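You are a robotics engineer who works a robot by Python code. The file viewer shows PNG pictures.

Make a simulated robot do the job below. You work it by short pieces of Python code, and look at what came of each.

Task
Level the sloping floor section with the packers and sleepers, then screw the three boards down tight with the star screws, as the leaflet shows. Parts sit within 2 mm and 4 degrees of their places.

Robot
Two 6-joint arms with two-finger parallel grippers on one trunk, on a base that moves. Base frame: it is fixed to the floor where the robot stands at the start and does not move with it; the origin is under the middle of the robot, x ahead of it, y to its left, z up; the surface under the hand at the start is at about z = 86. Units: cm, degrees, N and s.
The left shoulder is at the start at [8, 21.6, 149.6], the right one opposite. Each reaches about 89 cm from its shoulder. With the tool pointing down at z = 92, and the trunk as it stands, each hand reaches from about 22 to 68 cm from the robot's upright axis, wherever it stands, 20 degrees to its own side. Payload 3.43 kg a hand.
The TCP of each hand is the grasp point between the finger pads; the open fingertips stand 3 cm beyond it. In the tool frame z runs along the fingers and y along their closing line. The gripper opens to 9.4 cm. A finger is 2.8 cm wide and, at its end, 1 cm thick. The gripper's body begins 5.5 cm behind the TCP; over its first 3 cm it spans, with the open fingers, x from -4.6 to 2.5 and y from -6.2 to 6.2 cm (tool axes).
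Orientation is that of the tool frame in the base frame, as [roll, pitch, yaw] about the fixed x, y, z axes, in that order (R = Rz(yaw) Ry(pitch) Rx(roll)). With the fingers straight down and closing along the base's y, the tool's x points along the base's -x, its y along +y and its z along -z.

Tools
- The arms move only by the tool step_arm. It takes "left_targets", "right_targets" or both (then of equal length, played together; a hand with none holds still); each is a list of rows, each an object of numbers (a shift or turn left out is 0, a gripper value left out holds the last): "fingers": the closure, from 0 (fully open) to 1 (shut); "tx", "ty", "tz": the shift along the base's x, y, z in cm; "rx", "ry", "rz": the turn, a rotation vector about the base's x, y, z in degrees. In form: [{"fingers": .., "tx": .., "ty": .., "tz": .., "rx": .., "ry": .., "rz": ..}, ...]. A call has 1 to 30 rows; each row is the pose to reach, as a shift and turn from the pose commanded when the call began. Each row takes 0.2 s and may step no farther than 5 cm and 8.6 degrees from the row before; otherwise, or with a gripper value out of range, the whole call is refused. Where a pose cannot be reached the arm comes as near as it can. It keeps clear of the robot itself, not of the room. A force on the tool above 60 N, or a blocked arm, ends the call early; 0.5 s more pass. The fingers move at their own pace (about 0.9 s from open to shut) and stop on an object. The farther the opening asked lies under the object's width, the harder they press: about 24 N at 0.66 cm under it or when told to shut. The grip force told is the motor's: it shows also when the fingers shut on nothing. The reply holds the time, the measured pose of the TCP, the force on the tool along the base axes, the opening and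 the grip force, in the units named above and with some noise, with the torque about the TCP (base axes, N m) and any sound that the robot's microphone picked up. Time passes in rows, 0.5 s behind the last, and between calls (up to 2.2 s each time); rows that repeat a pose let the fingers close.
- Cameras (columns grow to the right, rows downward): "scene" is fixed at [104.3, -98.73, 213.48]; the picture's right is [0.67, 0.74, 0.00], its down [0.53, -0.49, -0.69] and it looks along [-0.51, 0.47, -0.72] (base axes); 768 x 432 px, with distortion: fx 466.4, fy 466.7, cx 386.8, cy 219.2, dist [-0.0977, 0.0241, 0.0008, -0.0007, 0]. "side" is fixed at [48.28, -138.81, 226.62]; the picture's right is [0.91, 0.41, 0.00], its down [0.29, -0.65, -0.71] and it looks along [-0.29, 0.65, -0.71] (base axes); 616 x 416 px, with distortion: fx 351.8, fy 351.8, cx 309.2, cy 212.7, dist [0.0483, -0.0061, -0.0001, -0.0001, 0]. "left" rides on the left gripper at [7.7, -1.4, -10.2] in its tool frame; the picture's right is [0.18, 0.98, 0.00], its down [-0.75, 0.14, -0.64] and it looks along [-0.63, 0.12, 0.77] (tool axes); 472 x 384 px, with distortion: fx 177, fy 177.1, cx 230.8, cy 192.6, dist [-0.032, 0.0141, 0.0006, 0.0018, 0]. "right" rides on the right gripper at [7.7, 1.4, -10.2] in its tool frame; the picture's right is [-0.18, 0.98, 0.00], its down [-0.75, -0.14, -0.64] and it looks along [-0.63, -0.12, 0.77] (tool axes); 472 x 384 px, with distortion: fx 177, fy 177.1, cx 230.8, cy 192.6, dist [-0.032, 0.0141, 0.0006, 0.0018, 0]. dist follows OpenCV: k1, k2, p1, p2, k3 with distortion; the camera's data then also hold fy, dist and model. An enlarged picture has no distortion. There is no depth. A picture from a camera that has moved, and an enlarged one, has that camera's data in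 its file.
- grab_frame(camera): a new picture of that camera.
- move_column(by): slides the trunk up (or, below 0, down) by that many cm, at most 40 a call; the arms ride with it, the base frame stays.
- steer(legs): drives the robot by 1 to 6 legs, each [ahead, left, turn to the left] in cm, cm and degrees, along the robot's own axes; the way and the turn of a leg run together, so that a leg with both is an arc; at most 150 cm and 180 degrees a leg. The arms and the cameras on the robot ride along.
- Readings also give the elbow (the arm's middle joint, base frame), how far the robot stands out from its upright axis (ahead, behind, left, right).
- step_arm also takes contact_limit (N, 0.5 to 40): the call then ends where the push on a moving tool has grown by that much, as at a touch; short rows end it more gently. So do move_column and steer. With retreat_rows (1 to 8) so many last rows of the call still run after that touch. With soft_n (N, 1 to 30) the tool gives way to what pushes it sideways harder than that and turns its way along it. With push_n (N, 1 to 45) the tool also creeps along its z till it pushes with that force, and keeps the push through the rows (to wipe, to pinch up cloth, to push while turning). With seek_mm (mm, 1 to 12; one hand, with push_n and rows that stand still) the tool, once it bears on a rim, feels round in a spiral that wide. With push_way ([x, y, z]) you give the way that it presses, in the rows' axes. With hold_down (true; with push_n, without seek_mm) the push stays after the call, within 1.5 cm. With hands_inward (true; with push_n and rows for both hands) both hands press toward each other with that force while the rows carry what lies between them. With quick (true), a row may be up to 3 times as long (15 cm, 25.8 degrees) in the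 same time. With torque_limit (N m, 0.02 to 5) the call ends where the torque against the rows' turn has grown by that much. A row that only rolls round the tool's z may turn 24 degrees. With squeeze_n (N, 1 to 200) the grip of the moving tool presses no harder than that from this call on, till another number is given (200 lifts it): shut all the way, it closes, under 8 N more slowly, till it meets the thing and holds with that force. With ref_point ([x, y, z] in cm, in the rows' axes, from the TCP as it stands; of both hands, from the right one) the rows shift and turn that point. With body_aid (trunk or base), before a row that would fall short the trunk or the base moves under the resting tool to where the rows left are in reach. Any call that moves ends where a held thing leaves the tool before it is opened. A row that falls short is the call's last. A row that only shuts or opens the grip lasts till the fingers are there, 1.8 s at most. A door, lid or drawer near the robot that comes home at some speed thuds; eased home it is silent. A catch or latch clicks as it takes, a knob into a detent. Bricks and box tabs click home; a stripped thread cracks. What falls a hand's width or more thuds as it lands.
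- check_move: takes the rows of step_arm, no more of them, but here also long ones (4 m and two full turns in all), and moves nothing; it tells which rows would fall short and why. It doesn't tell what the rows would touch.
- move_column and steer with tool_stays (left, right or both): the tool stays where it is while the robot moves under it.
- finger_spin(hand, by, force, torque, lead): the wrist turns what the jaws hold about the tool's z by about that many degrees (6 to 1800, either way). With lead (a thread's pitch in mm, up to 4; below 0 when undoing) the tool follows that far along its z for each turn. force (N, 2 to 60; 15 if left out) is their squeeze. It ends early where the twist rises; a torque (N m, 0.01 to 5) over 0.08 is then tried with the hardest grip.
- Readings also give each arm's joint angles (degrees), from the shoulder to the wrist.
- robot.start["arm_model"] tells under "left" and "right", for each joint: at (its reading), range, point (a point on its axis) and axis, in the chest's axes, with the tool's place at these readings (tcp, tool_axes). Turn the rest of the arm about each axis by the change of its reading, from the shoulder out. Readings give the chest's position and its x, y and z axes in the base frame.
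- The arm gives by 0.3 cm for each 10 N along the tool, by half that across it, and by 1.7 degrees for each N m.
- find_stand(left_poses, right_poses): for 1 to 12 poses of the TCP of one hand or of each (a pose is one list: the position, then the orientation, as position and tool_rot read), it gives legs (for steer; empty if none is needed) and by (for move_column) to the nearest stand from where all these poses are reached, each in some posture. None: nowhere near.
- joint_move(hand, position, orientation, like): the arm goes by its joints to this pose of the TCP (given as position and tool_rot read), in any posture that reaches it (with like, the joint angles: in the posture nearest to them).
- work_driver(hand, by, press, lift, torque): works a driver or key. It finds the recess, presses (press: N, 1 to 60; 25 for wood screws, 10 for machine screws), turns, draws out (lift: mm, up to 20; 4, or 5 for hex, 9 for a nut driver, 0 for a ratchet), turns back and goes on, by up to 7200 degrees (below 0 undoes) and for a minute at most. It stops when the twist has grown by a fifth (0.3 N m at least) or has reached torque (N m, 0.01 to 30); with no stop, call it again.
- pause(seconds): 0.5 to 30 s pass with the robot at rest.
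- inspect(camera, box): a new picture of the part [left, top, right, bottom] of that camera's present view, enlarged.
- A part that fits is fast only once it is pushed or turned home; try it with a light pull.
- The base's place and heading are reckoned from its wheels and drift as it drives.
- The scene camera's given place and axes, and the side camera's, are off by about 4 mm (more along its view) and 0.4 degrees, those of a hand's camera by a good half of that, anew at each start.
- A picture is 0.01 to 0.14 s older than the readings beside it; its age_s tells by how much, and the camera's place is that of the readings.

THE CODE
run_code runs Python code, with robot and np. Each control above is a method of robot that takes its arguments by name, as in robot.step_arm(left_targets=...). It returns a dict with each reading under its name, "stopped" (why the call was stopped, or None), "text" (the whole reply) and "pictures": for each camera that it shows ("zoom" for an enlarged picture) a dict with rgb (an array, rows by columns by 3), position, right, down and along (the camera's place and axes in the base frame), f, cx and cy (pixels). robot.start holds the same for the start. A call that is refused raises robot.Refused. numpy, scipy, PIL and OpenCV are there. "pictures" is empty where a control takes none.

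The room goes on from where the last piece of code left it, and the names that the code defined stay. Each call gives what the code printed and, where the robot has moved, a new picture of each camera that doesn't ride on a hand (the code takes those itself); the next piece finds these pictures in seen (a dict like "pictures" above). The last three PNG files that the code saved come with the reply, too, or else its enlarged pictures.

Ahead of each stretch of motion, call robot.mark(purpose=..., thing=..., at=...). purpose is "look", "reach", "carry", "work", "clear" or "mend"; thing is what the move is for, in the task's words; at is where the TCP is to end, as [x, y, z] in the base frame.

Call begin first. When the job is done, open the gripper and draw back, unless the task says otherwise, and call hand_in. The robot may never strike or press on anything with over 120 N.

Request:
begin()

```text
The code runs in /workdir/runs/start0.
clock: 0.0
left_position: [43.19, 40.59, 99.95]
left_tool_rot: [-180.0, 0.0, -180.0]
left_ft_force: [-0.3, -0.6, 0.0]
left_ft_torque: [-0.01, -0.02, 0.0]
left_grip_width: 9.38
left_grip_force: 0.0
left_joint angles: [28.3, 7.9, 0.0, 100.2, 0.0, -108.1, -28.3]
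left_elbow: [15.82, 25.47, 114.24]
right_position: [56.82, -2.52, 110.24]
right_tool_rot: [-180.0, 0.1, 180.0]
right_ft_force: [0.0, 0.3, -0.3]
right_ft_torque: [0.0, -0.02, -0.03]
right_grip_width: 9.4
right_grip_force: 0.0
right_joint angles: [-21.4, 31.2, 0.0, 84.1, 0.0, -115.2, 21.4]
right_elbow: [28.4, -13.34, 120.54]
trunk travel left (down, up): [-82.7, 1.3]
robot x, y, heading: [-0.43, -0.19, 0.1]
stands out: [61.8, 33.2, 46.7, 30.6]
chest position: [0.08, 0.02, 149.57]
chest axes: [[1.0, 0.0, -0.0002], [0.0, 1.0, -0.0001], [0.0002, 0.0001, 1.0]]
at 0 s; pictures: scene, side
```

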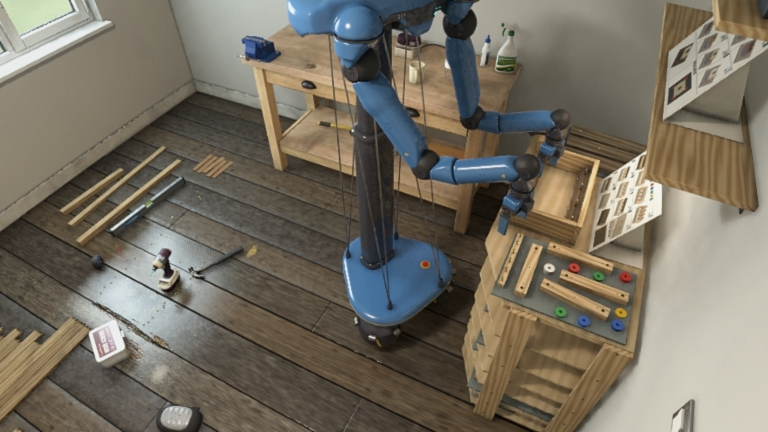

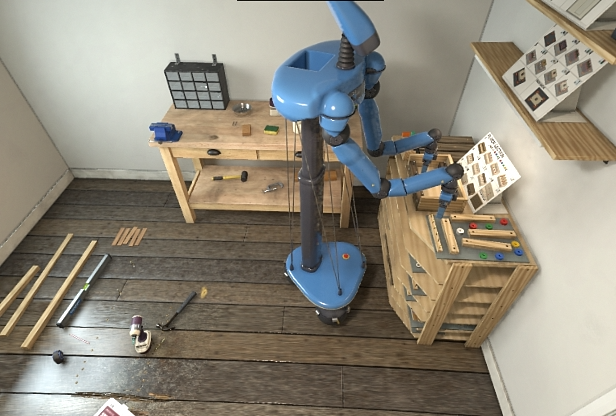

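```python
from PIL import Image
import cv2
def sv(p,name,scale=1):
    im=Image.fromarray(p['rgb'] if isinstance(p,dict) else p)
    if scale!=1: im=im.resize((int(im.width*scale),int(im.height*scale)),Image.LANCZOS)
    im.save(name)
r=robot.inspect(camera='scene',box=[570,140,690,260]); z=r['pictures']['zoom']; print(r['text']); print(z['rgb'].shape,{k:v for k,v in z.items() if k!='rgb'})
sv(z,'a.png')
r=robot.inspect(camera='scene',box=[480,220,660,350]); z=r['pictures']['zoom']; sv(z,'b.png')
r=robot.inspect(camera='scene',box=[500,120,630,250]); z=r['pictures']['zoom']; sv(z,'c.png')
print(robot.start.keys()); print(robot.start['arm_model'])
```

```text
3.47 times; it has an f, cx and cy of its own
(435, 768, 3) {'position': array([104.3 , -98.73, 213.48]), 'right': array([0.6737, 0.739 , 0.    ]), 'down': array([ 0.5321, -0.4851, -0.694 ]), 'along': array([-0.5128,  0.4676, -0.72  ]), 'f': 1619.5, 'cx': -490.3, 'cy': 288.1, 'age_s': 0.12}
dict_keys(['stopped', 'text', 'clock', 'left_position', 'left_tool_rot', 'left_ft_force', 'left_ft_torque', 'left_grip_width', 'left_grip_force', 'left_joint angles', 'left_elbow', 'right_position', 'right_tool_rot', 'right_ft_force', 'right_ft_torque', 'right_grip_width', 'right_grip_force', 'right_joint angles', 'right_elbow', 'trunk travel left (down, up)', 'robot x, y, heading', 'stands out', 'chest position', 'chest axes', 'pictures', 'arm_model'])
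{'left': {'at': [28.26, 7.85, 0.0, 100.22, 0.0, -108.08, -28.25], 'range': [[-107.0, 107.0], [-66.0, 124.0], [0.0, 0.0], [2.0, 147.0], [-164.0, 164.0], [-115.0, 115.0], [-172.0, 172.0]], 'point': [[7.96, 21.55, 10.21], [7.96, 21.55, 0.02], [9.28, 22.25, -10.75], [15.56, 25.63, -35.37], [25.09, 30.75, -35.73], [43.17, 40.47, -29.03], [43.17, 40.47, -36.03]], 'axis': [[-0.0002, -0.0001, 1.0], [0.4734, -0.8808, 0.0], [0.0, 0.0, 0.0], [0.4734, -0.8808, 0.0], [-0.8373, -0.45, -0.3105], [0.4734, -0.8808, 0.0], [-0.0002, -0.0001, 1.0]], 'slides': [False, False, False, False, False, False, False], 'tcp': [43.17, 40.47, -49.53], 'tool_axes': [[-1.0, 0.0, -0.0002], [0.0, 1.0, 0.0001], [0.0002, 0.0001, -1.0]]}, 'right': {'at': [-21.37, 31.25, 0.0, 84.06, 0.0, -115.16, 21.37], 'range': [[-107.0, 107.0], [-66.0, 124.0], [0.0, 0.0], [2.0, 147.0], [-164.0, 164.0], [-115.0, 115.0], [-172.0, 172.0]], 'point': [[7.96, -21.58, 10.21], [7.96, -21.58, 0.02], [13.22, -19.52, -9.27], [28.43, -13.57, -29.04], [38.46, -9.65, -28.04], [56.63, -2.54, -18.8], [56.65, -2.53, -25.8]], 'axis': [[0.0002, 0.0001, -1.0], [0.3643, -0.9313, 0.0], [0.0, 0.0, 0.0], [0.3643, -0.9313, 0.0], [0.8418, 0.3293, 0.4278], [0.3643, -0.9313, 0.0001], [0.0027, 0.001, -1.0]], 'slides': [False, False, False, False, False, False, False], 'tcp': [56.69, -2.52, -39.3], 'tool_axes': [[-1.0, 0.0, -0.0027], [0.0, 1.0, 0.001], [0.0027, 0.001, -1.0]]}}
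at 0 s; pictures: a.png, b.png, c.png
```

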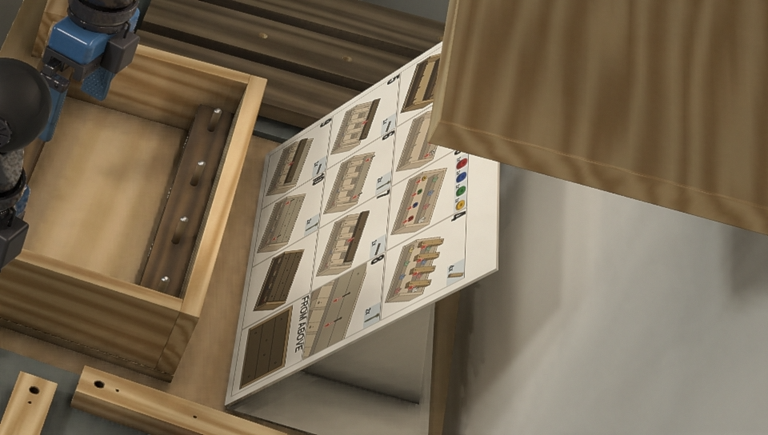

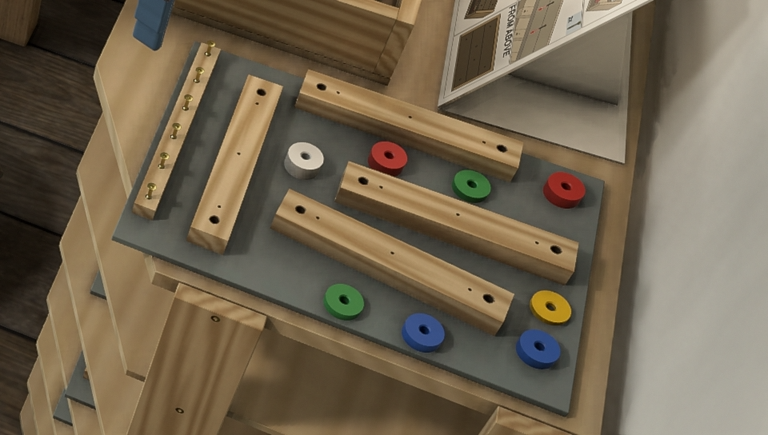

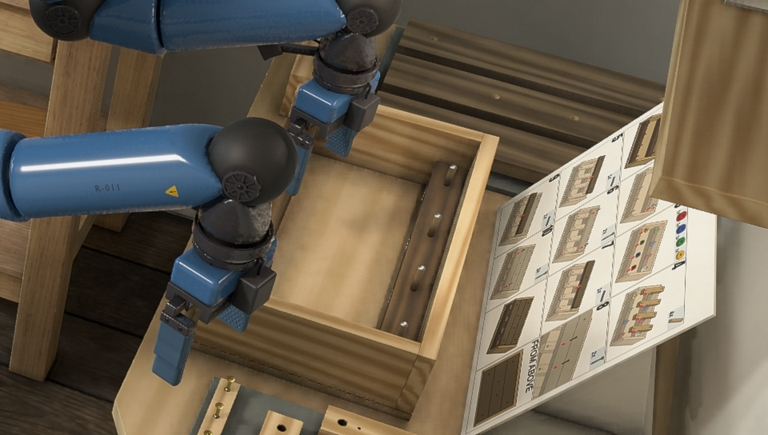

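```python
r=robot.inspect(camera='side',box=[440,125,530,220]); z=r['pictures']['zoom']; sv(z,'a.png')
r=robot.inspect(camera='side',box=[490,15,616,135]); z=r['pictures']['zoom']; sv(z,'b.png')
r=robot.inspect(camera='scene',box=[655,5,768,125]); z=r['pictures']['zoom']; sv(z,'c.png')
```

```text
at 0 s; pictures: a.png, b.png, c.png
```

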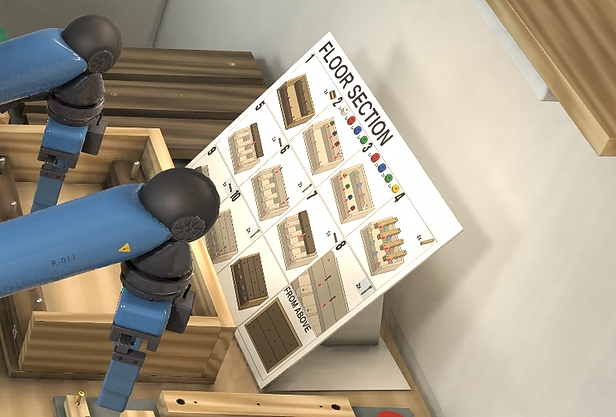

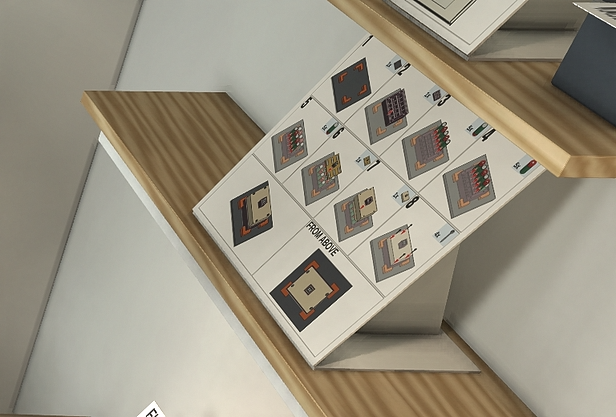

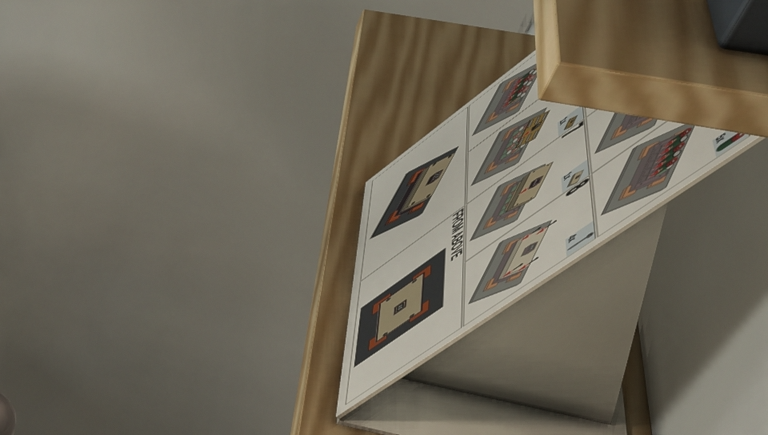

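```python
L0=robot.grab_frame(camera='left')['pictures']['left']; R0=robot.grab_frame(camera='right')['pictures']['right']
sv(L0,'a.png',2); sv(R0,'b.png',2)
print({k:v for k,v in R0.items() if k!='rgb'})
print({k:v for k,v in L0.items() if k!='rgb'})
r=robot.inspect(camera='side',box=[370,110,550,280]); z=r['pictures']['zoom']; sv(z,'c.png')
```

```text
{'position': array([ 48.89,  -1.07, 120.44]), 'right': array([0.1847, 0.9828, 0.0021]), 'down': array([ 0.7522, -0.1428,  0.6433]), 'along': array([ 0.6325, -0.1173, -0.7656]), 'f': 177.0, 'cx': 230.8, 'cy': 192.6, 'fy': 177.1, 'dist': array([-0.032 ,  0.0141,  0.0006,  0.0018,  0.    ]), 'model': 'radial', 'age_s': 0.117}
{'position': array([ 35.64,  38.95, 110.25]), 'right': array([-1.843e-01,  9.829e-01, -6.000e-04]), 'down': array([0.7527, 0.1415, 0.6431]), 'along': array([ 0.6321,  0.1181, -0.7658]), 'f': 177.0, 'cx': 230.8, 'cy': 192.6, 'fy': 177.1, 'dist': array([-0.032 ,  0.0141,  0.0006,  0.0018,  0.    ]), 'model': 'radial', 'age_s': 0.119}
at 0 s; pictures: a.png, b.png, c.png
```

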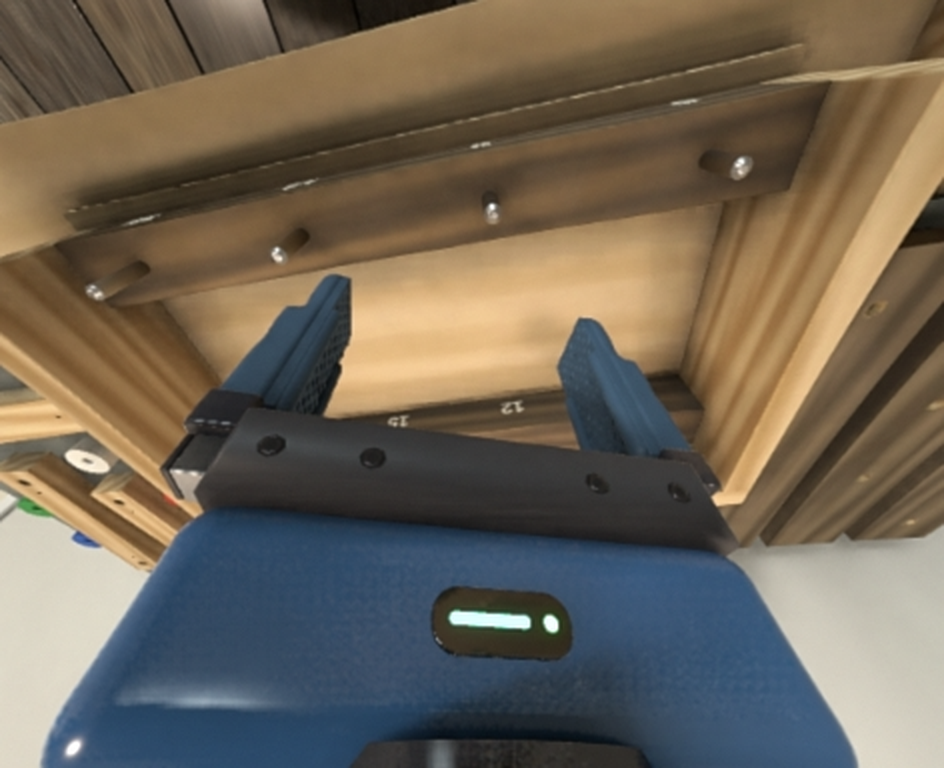

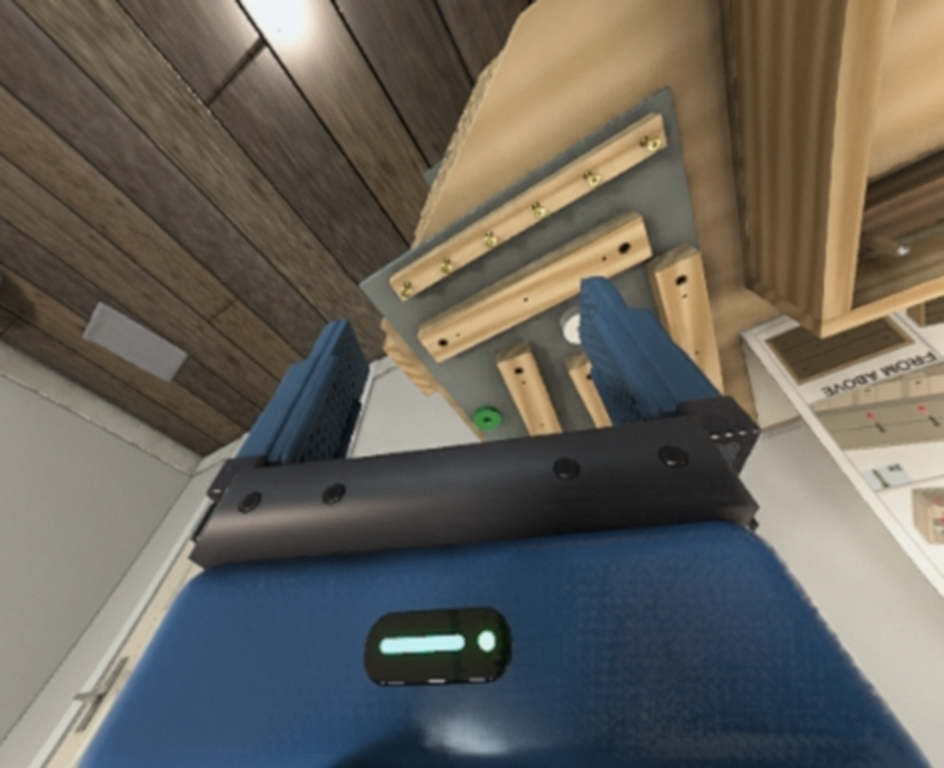

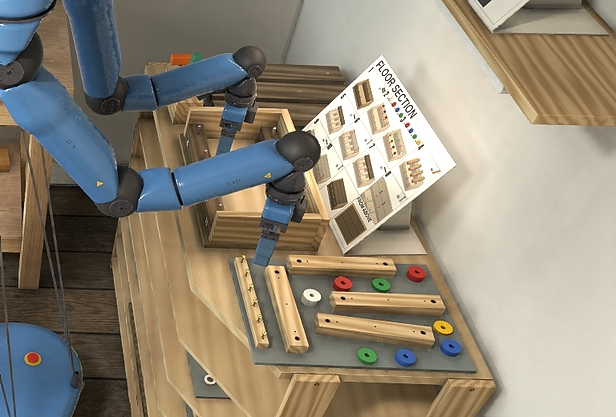

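```python
def zoom(cam,box): return robot.inspect(camera=cam,box=list(box))['pictures']['zoom']
def ray(p,uv):
    uv=np.array(uv,float)
    if 'dist' in p:
        K=np.array([[p['f'],0,p['cx']],[0,p.get('fy',p['f']),p['cy']],[0,0,1]])
        x,y=cv2.undistortPoints(uv.reshape(1,1,2),K,np.array(p['dist'],float)).ravel()
    else:
        x=(uv[0]-p['cx'])/p['f']; y=(uv[1]-p['cy'])/p['f']
    d=np.array(p['right'])*x+np.array(p['down'])*y+np.array(p['along'])
    return np.array(p['position'],float),d/np.linalg.norm(d)
def atz(p,uv,z):
    o,d=ray(p,uv); return o+d*(z-o[2])/d[2]
def proj(p,P):
    P=np.atleast_2d(np.array(P,float))-np.array(p['position'])
    c=np.stack([P@p['right'],P@p['down'],P@p['along']],1)
    x=c[:,0]/c[:,2]; y=c[:,1]/c[:,2]
    if 'dist' in p:
        k1,k2,p1,p2,k3=p['dist']; r2=x*x+y*y; s=1+k1*r2+k2*r2*r2+k3*r2**3
        x,y=x*s+2*p1*x*y+p2*(r2+2*x*x), y*s+p1*(r2+2*y*y)+2*p2*x*y
    return np.stack([x*p['f']+p['cx'],y*p.get('fy',p['f'])+p['cy']],1)
def tri(*obs):
    A=np.zeros((3,3));b=np.zeros(3);rs=[ray(p,uv) for p,uv in obs]
    for o,d in rs:
        M=np.eye(3)-np.outer(d,d);A+=M;b+=M@o
    X=np.linalg.solve(A,b)
    return X,[round(float(np.linalg.norm(np.cross(X-o,d))),2) for o,d in rs]
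zs=zoom('side',[440,125,530,220]); zc=zoom('scene',[570,140,690,260])
print(zs['f'],zc['f'])
for a,b in [((464,228),(498,270)),((261,389),(227,405))]:
    print(tri((zs,a),(zc,b)))
z=zoom('side',[455,125,525,195]); print(z['f']); sv(z,'a.png',2)
```

```text
1558.4 1619.5
(array([ 88.94029029,  33.14705642, 111.82133844]), [0.0, 0.0])
(array([75.23069273, 26.92155588, 85.82162798]), [0.24, 0.24])
2116.3
at 0 s; pictures: a.png
```

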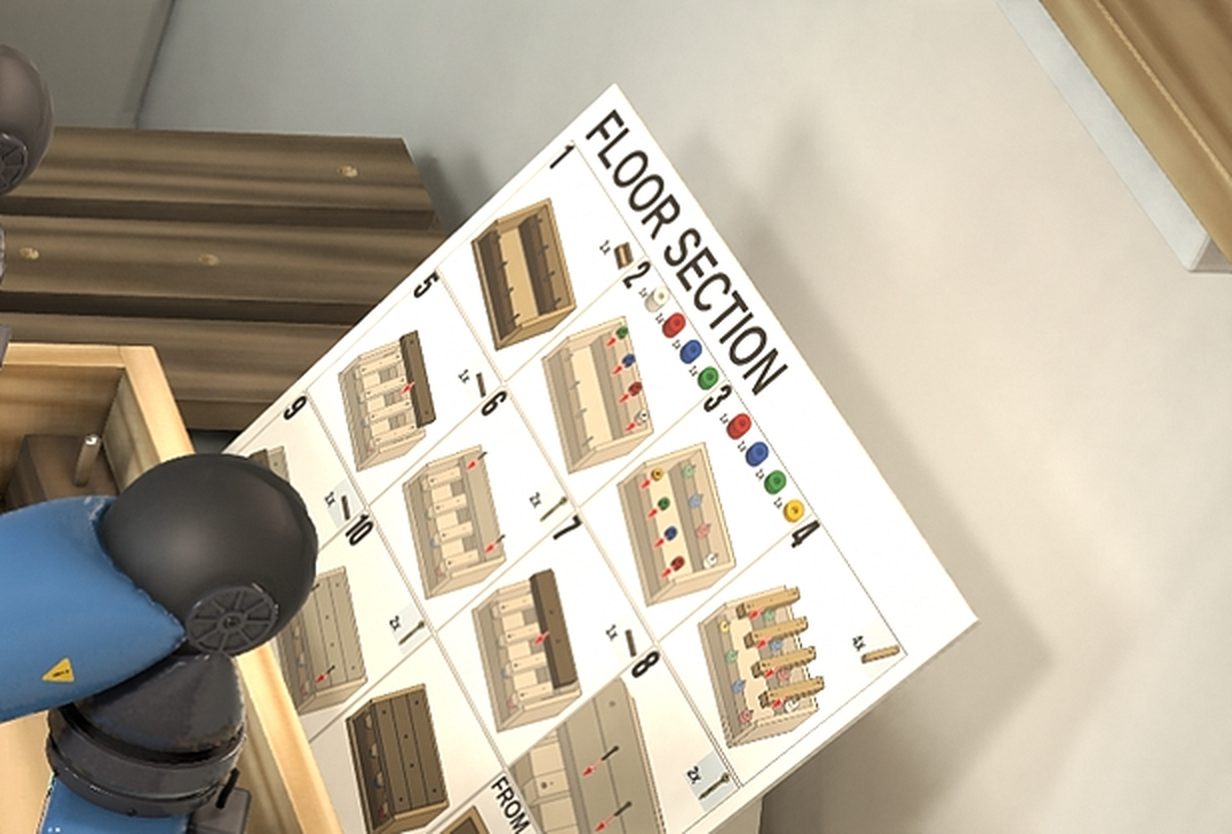

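```python
TR=np.array([88.94,33.15,111.82]); BR=np.array([75.23,26.92,85.82])
BL=atz(zc,(268,155),85.9); print(BL, np.linalg.norm(BL-BR), np.linalg.norm(TR-BR))
TL=TR+BL-BR; print(proj(zs,TL))
def warp(ps,O,U,V,w,h):
    # O origin, U,V full vectors
    u,v=np.meshgrid((np.arange(w)+.5)/w,(np.arange(h)+.5)/h)
    P=O+u.reshape(-1,1)*U+v.reshape(-1,1)*V
    acc=np.zeros((h,w,3));n=np.zeros((h,w,1))
    for p in ps:
        q=proj(p,P).astype(np.float32).reshape(h,w,2)
        im=cv2.remap(p['rgb'],q[...,0],q[...,1],cv2.INTER_CUBIC)
        H,W=p['rgb'].shape[:2]
        m=((q[...,0]>1)&(q[...,0]<W-2)&(q[...,1]>1)&(q[...,1]<H-2))[...,None]
        acc+=im*m;n+=m
    return (acc/np.maximum(n,1)).astype(np.uint8)
ps=[zoom('side',b) for b in ([455,125,525,190],[445,150,515,215])*3]
Image.fromarray(warp(ps,TL,TR-TL,BL-TL,1600,1300)).save('a.png')
ps=[zoom('scene',b) for b in ([580,145,680,215],[580,185,680,255])*3]
Image.fromarray(warp(ps,TL,TR-TL,BL-TL,1600,1300)).save('b.png')
```

```text
[57.90603045 65.5150369  85.9       ] 42.304883806978474 30.046247685859207
[[331.74834082  28.38023092]]
at 0 s; pictures: a.png, b.png
```

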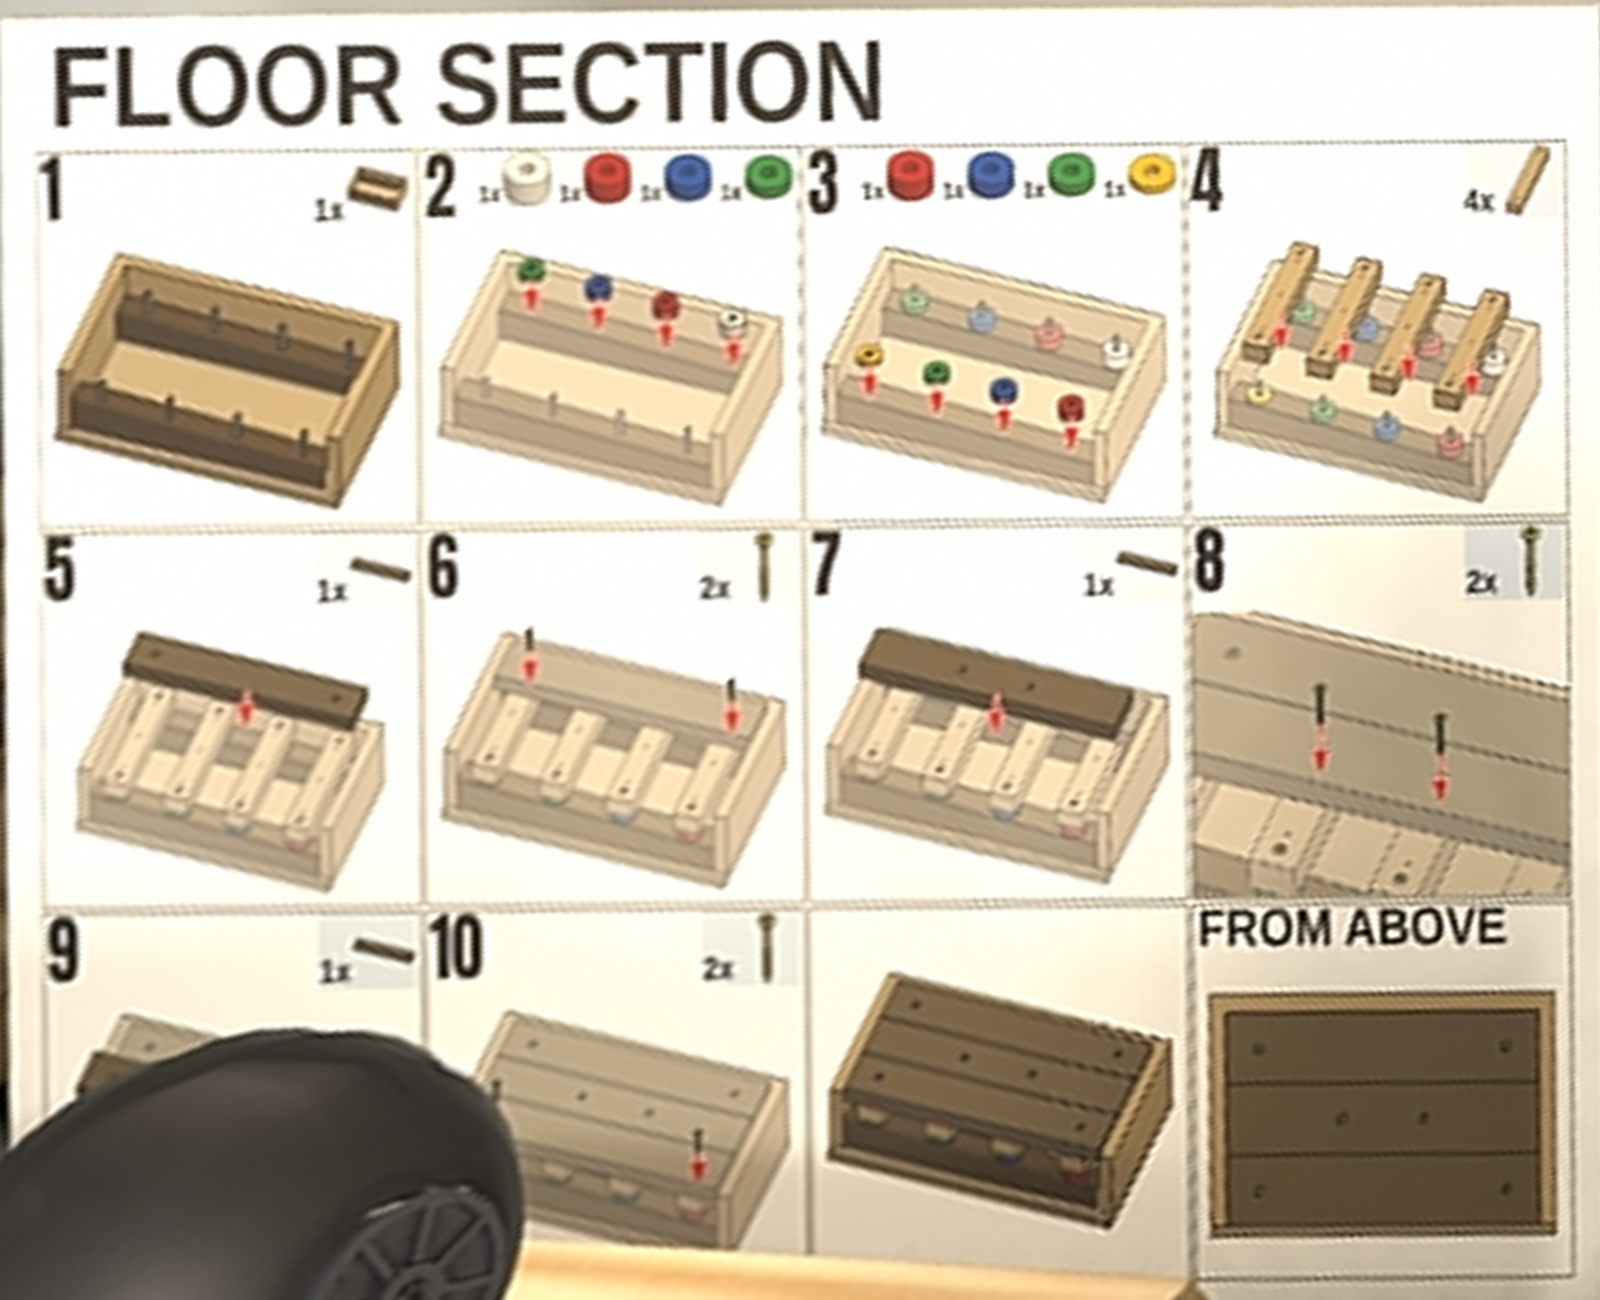

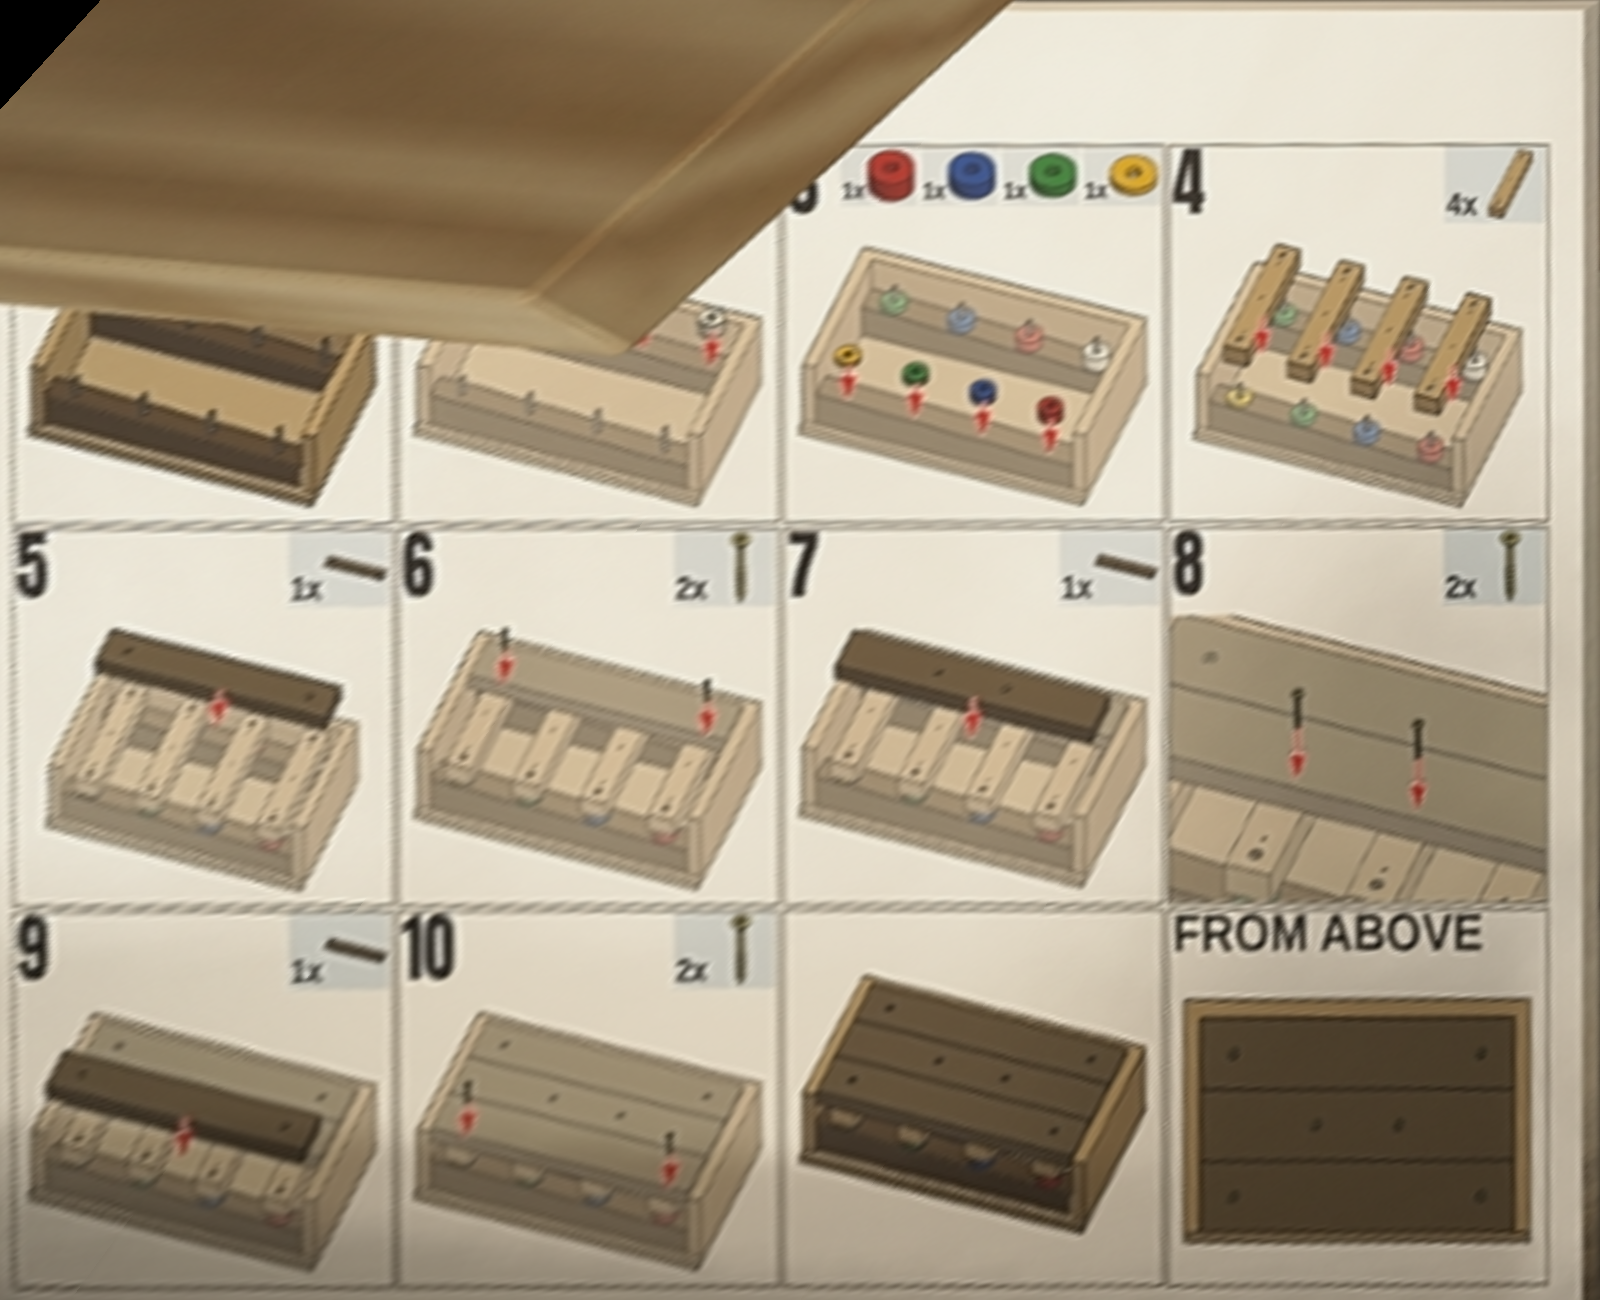

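```python
z=zoom('side',[380,115,480,180]); sv(z,'a.png',2); zA=z
z=zoom('scene',[510,100,640,172]); sv(z,'b.png',2); zB=z
z=zoom('side',[375,195,545,355]); sv(z,'c.png',2)
```

```text
at 0 s; pictures: a.png, b.png, c.png
```

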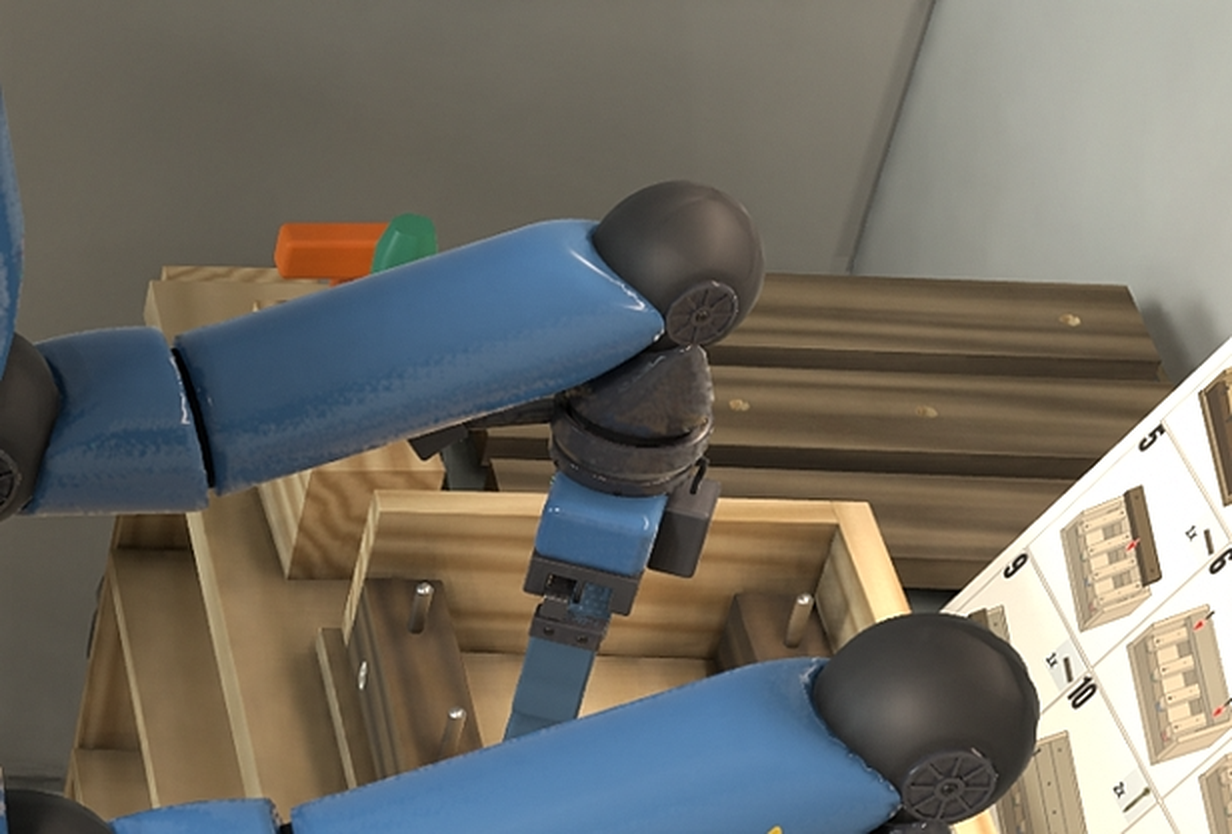

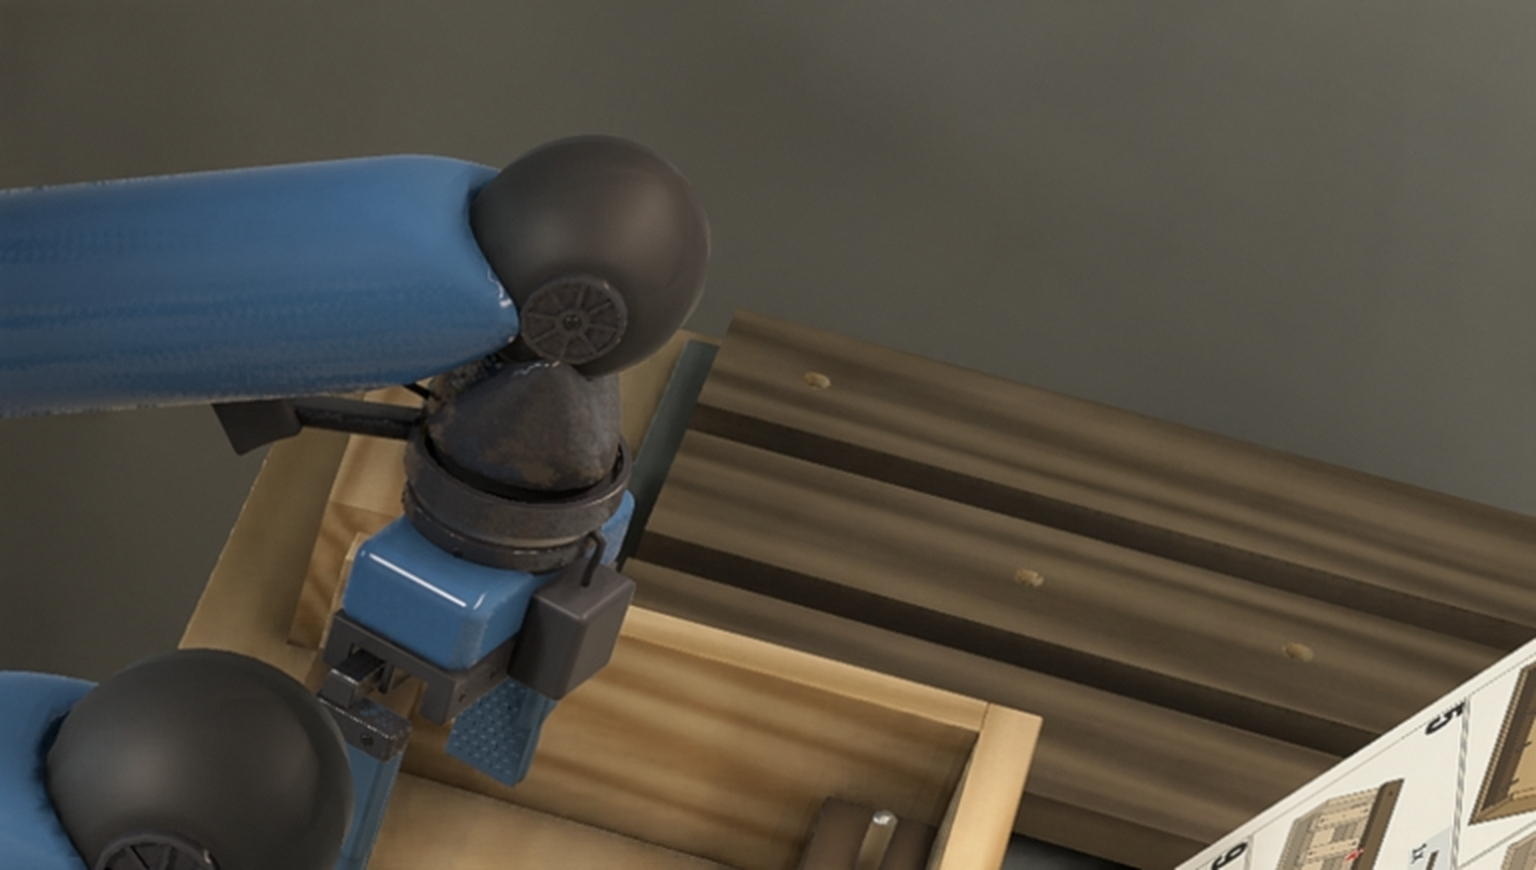

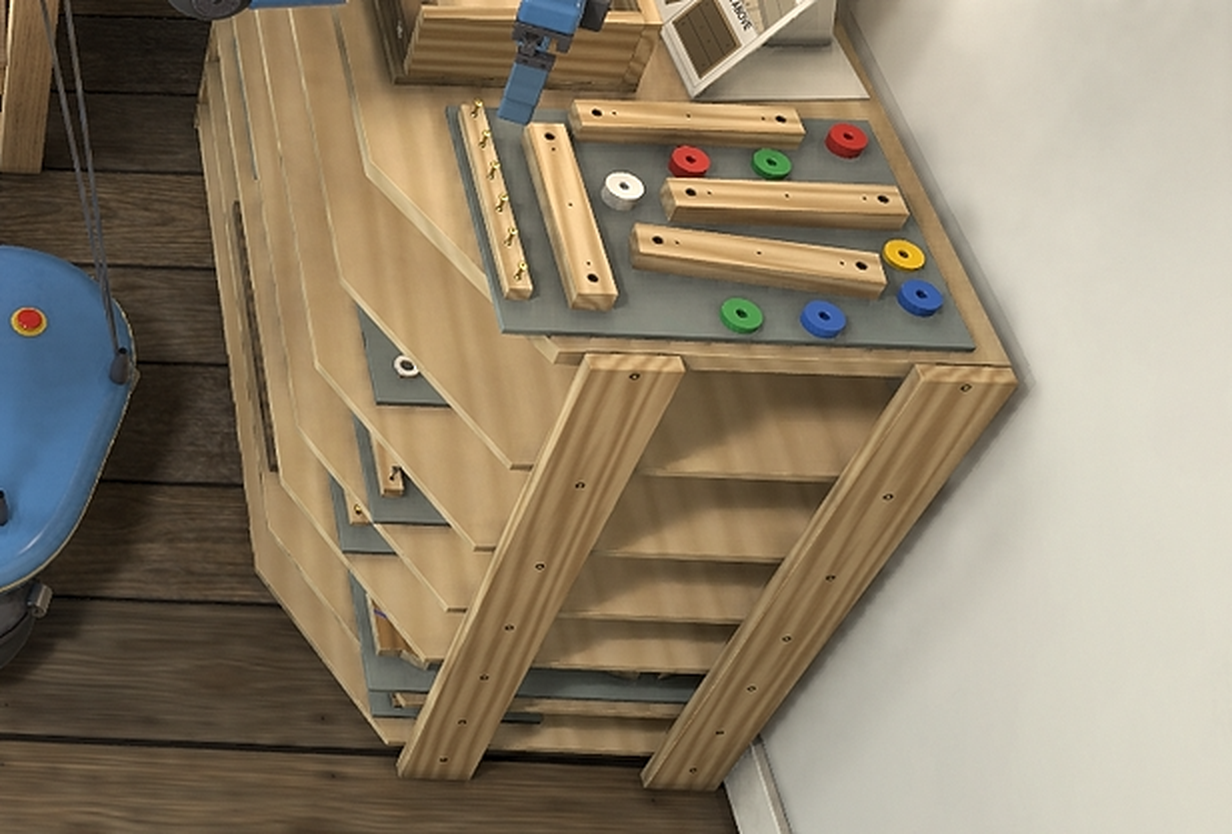

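```python
S1=zoom('scene',[485,225,613,297]); S2=zoom('scene',[530,262,658,334]); D1=zoom('side',[430,200,532,269])
sv(S1,'a.png',2); sv(S2,'b.png',2); sv(D1,'c.png',2)
print(S1['f'],D1['f'],S1['rgb'].shape,D1['rgb'].shape)
```

```text
2681.8 2141.1 (435, 768, 3) (417, 616, 3)
at 0 s; pictures: a.png, b.png, c.png
```

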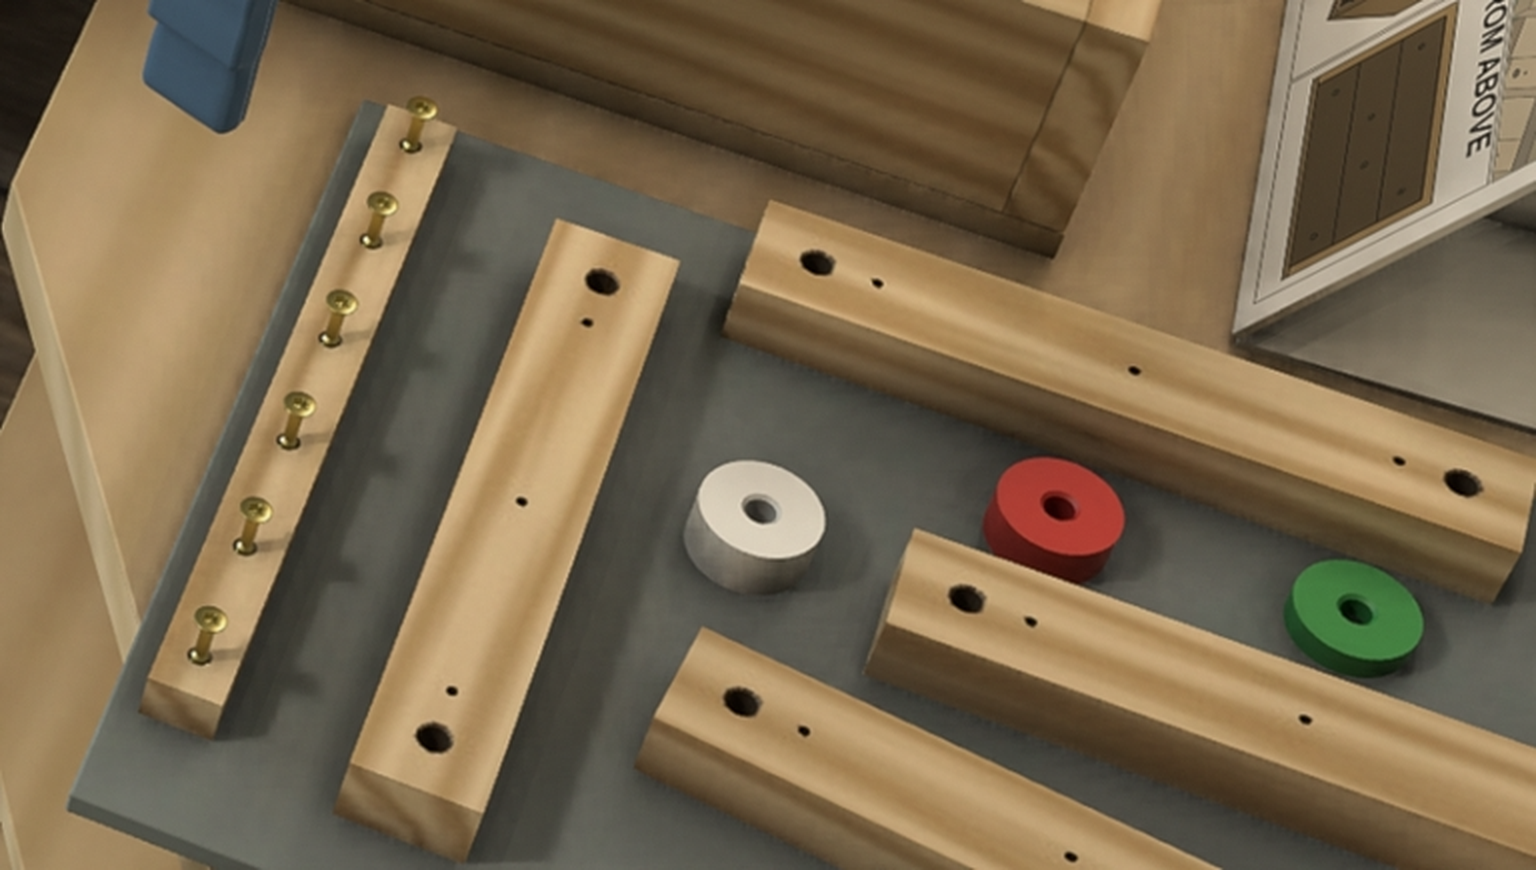

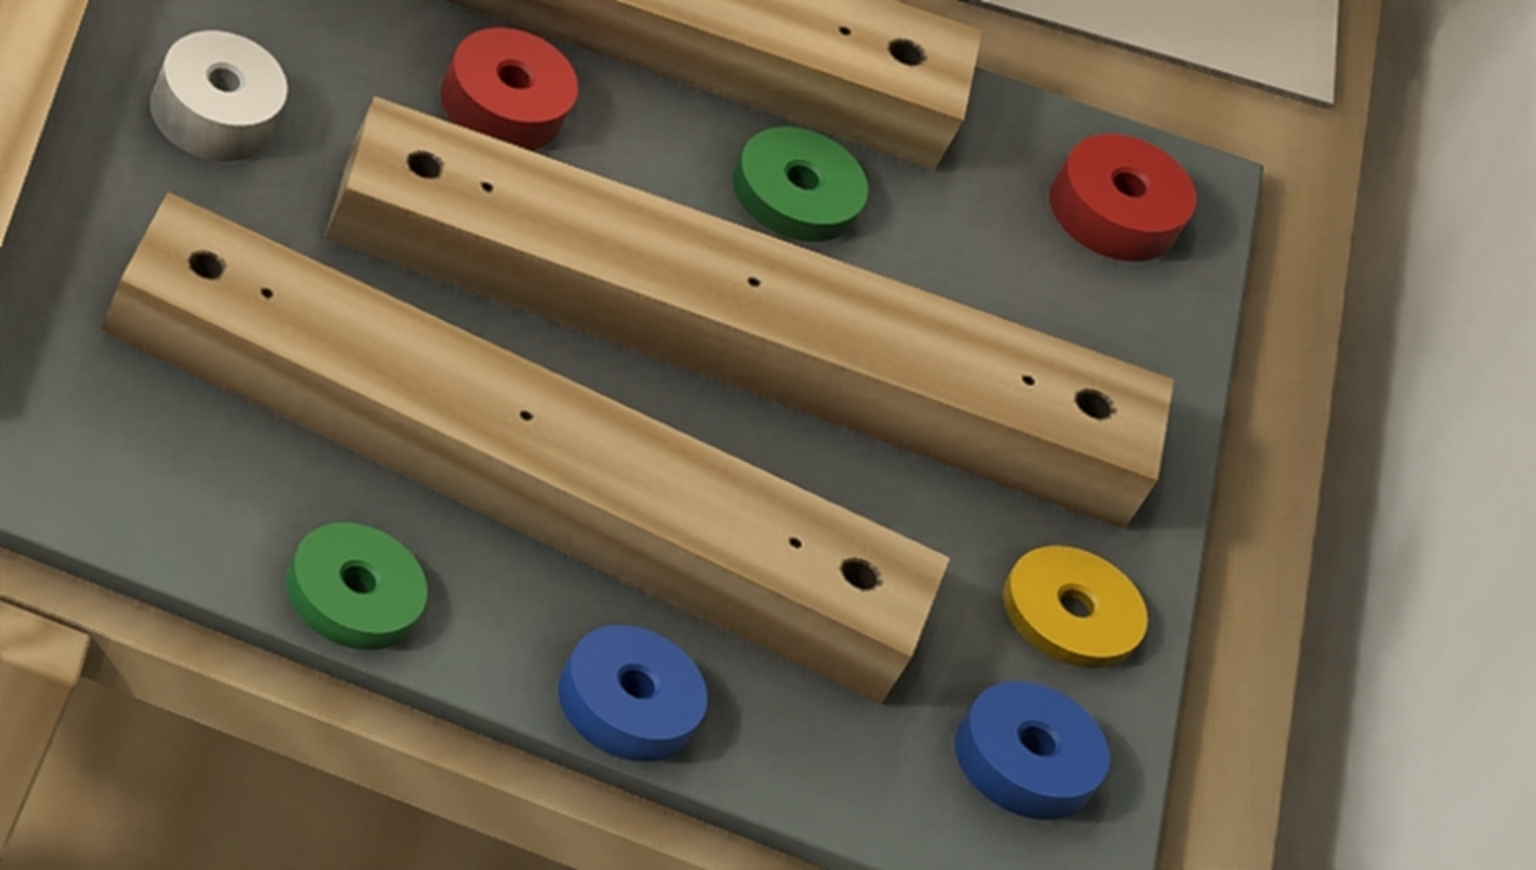

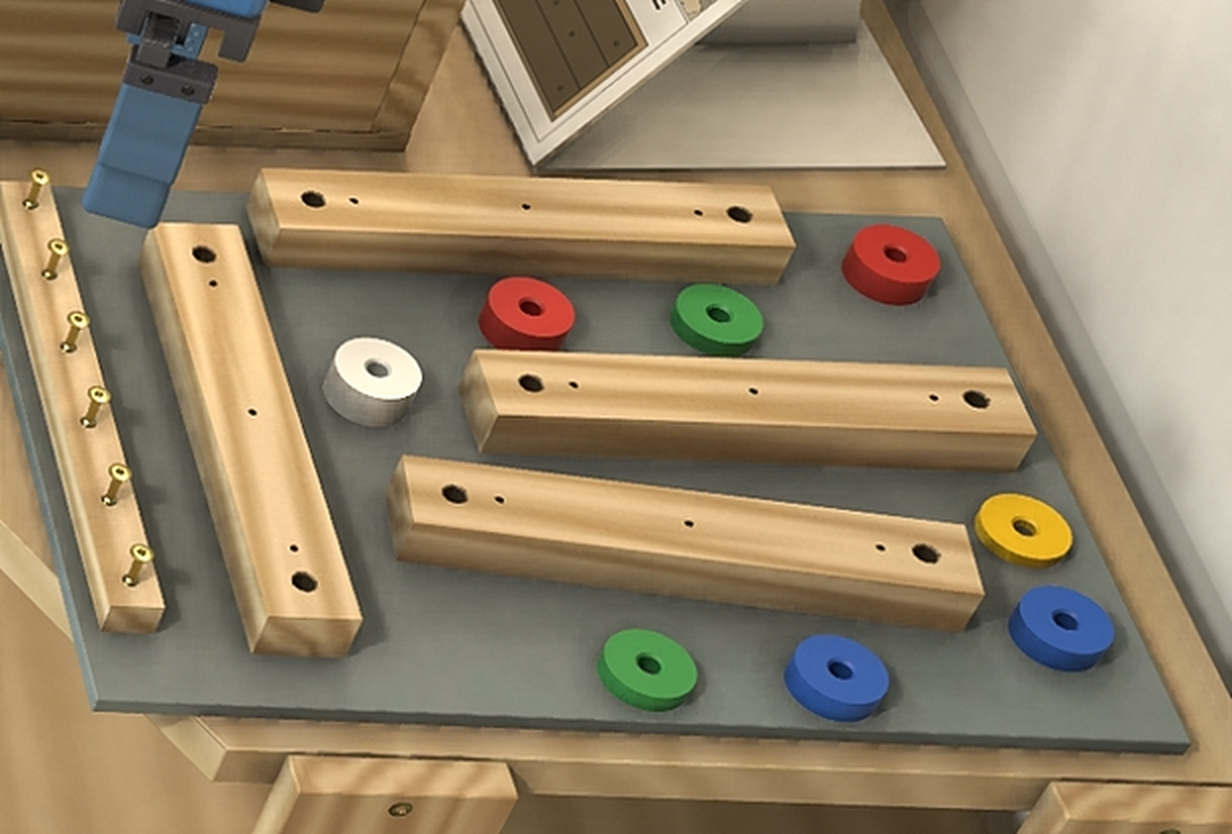

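```python
RZ1=zoom('right',[185,45,365,220]); sv(RZ1,'a.png',3)
LZ1=zoom('left',[0,20,236,212]); sv(LZ1,'b.png',3)
LZ2=zoom('left',[200,0,472,221]); sv(LZ2,'c.png',3)
print(RZ1['f'],LZ1['f'],RZ1['rgb'].shape)
```

```text
380.6 345.9 (383, 472, 3)
at 0 s; pictures: a.png, b.png, c.png
```

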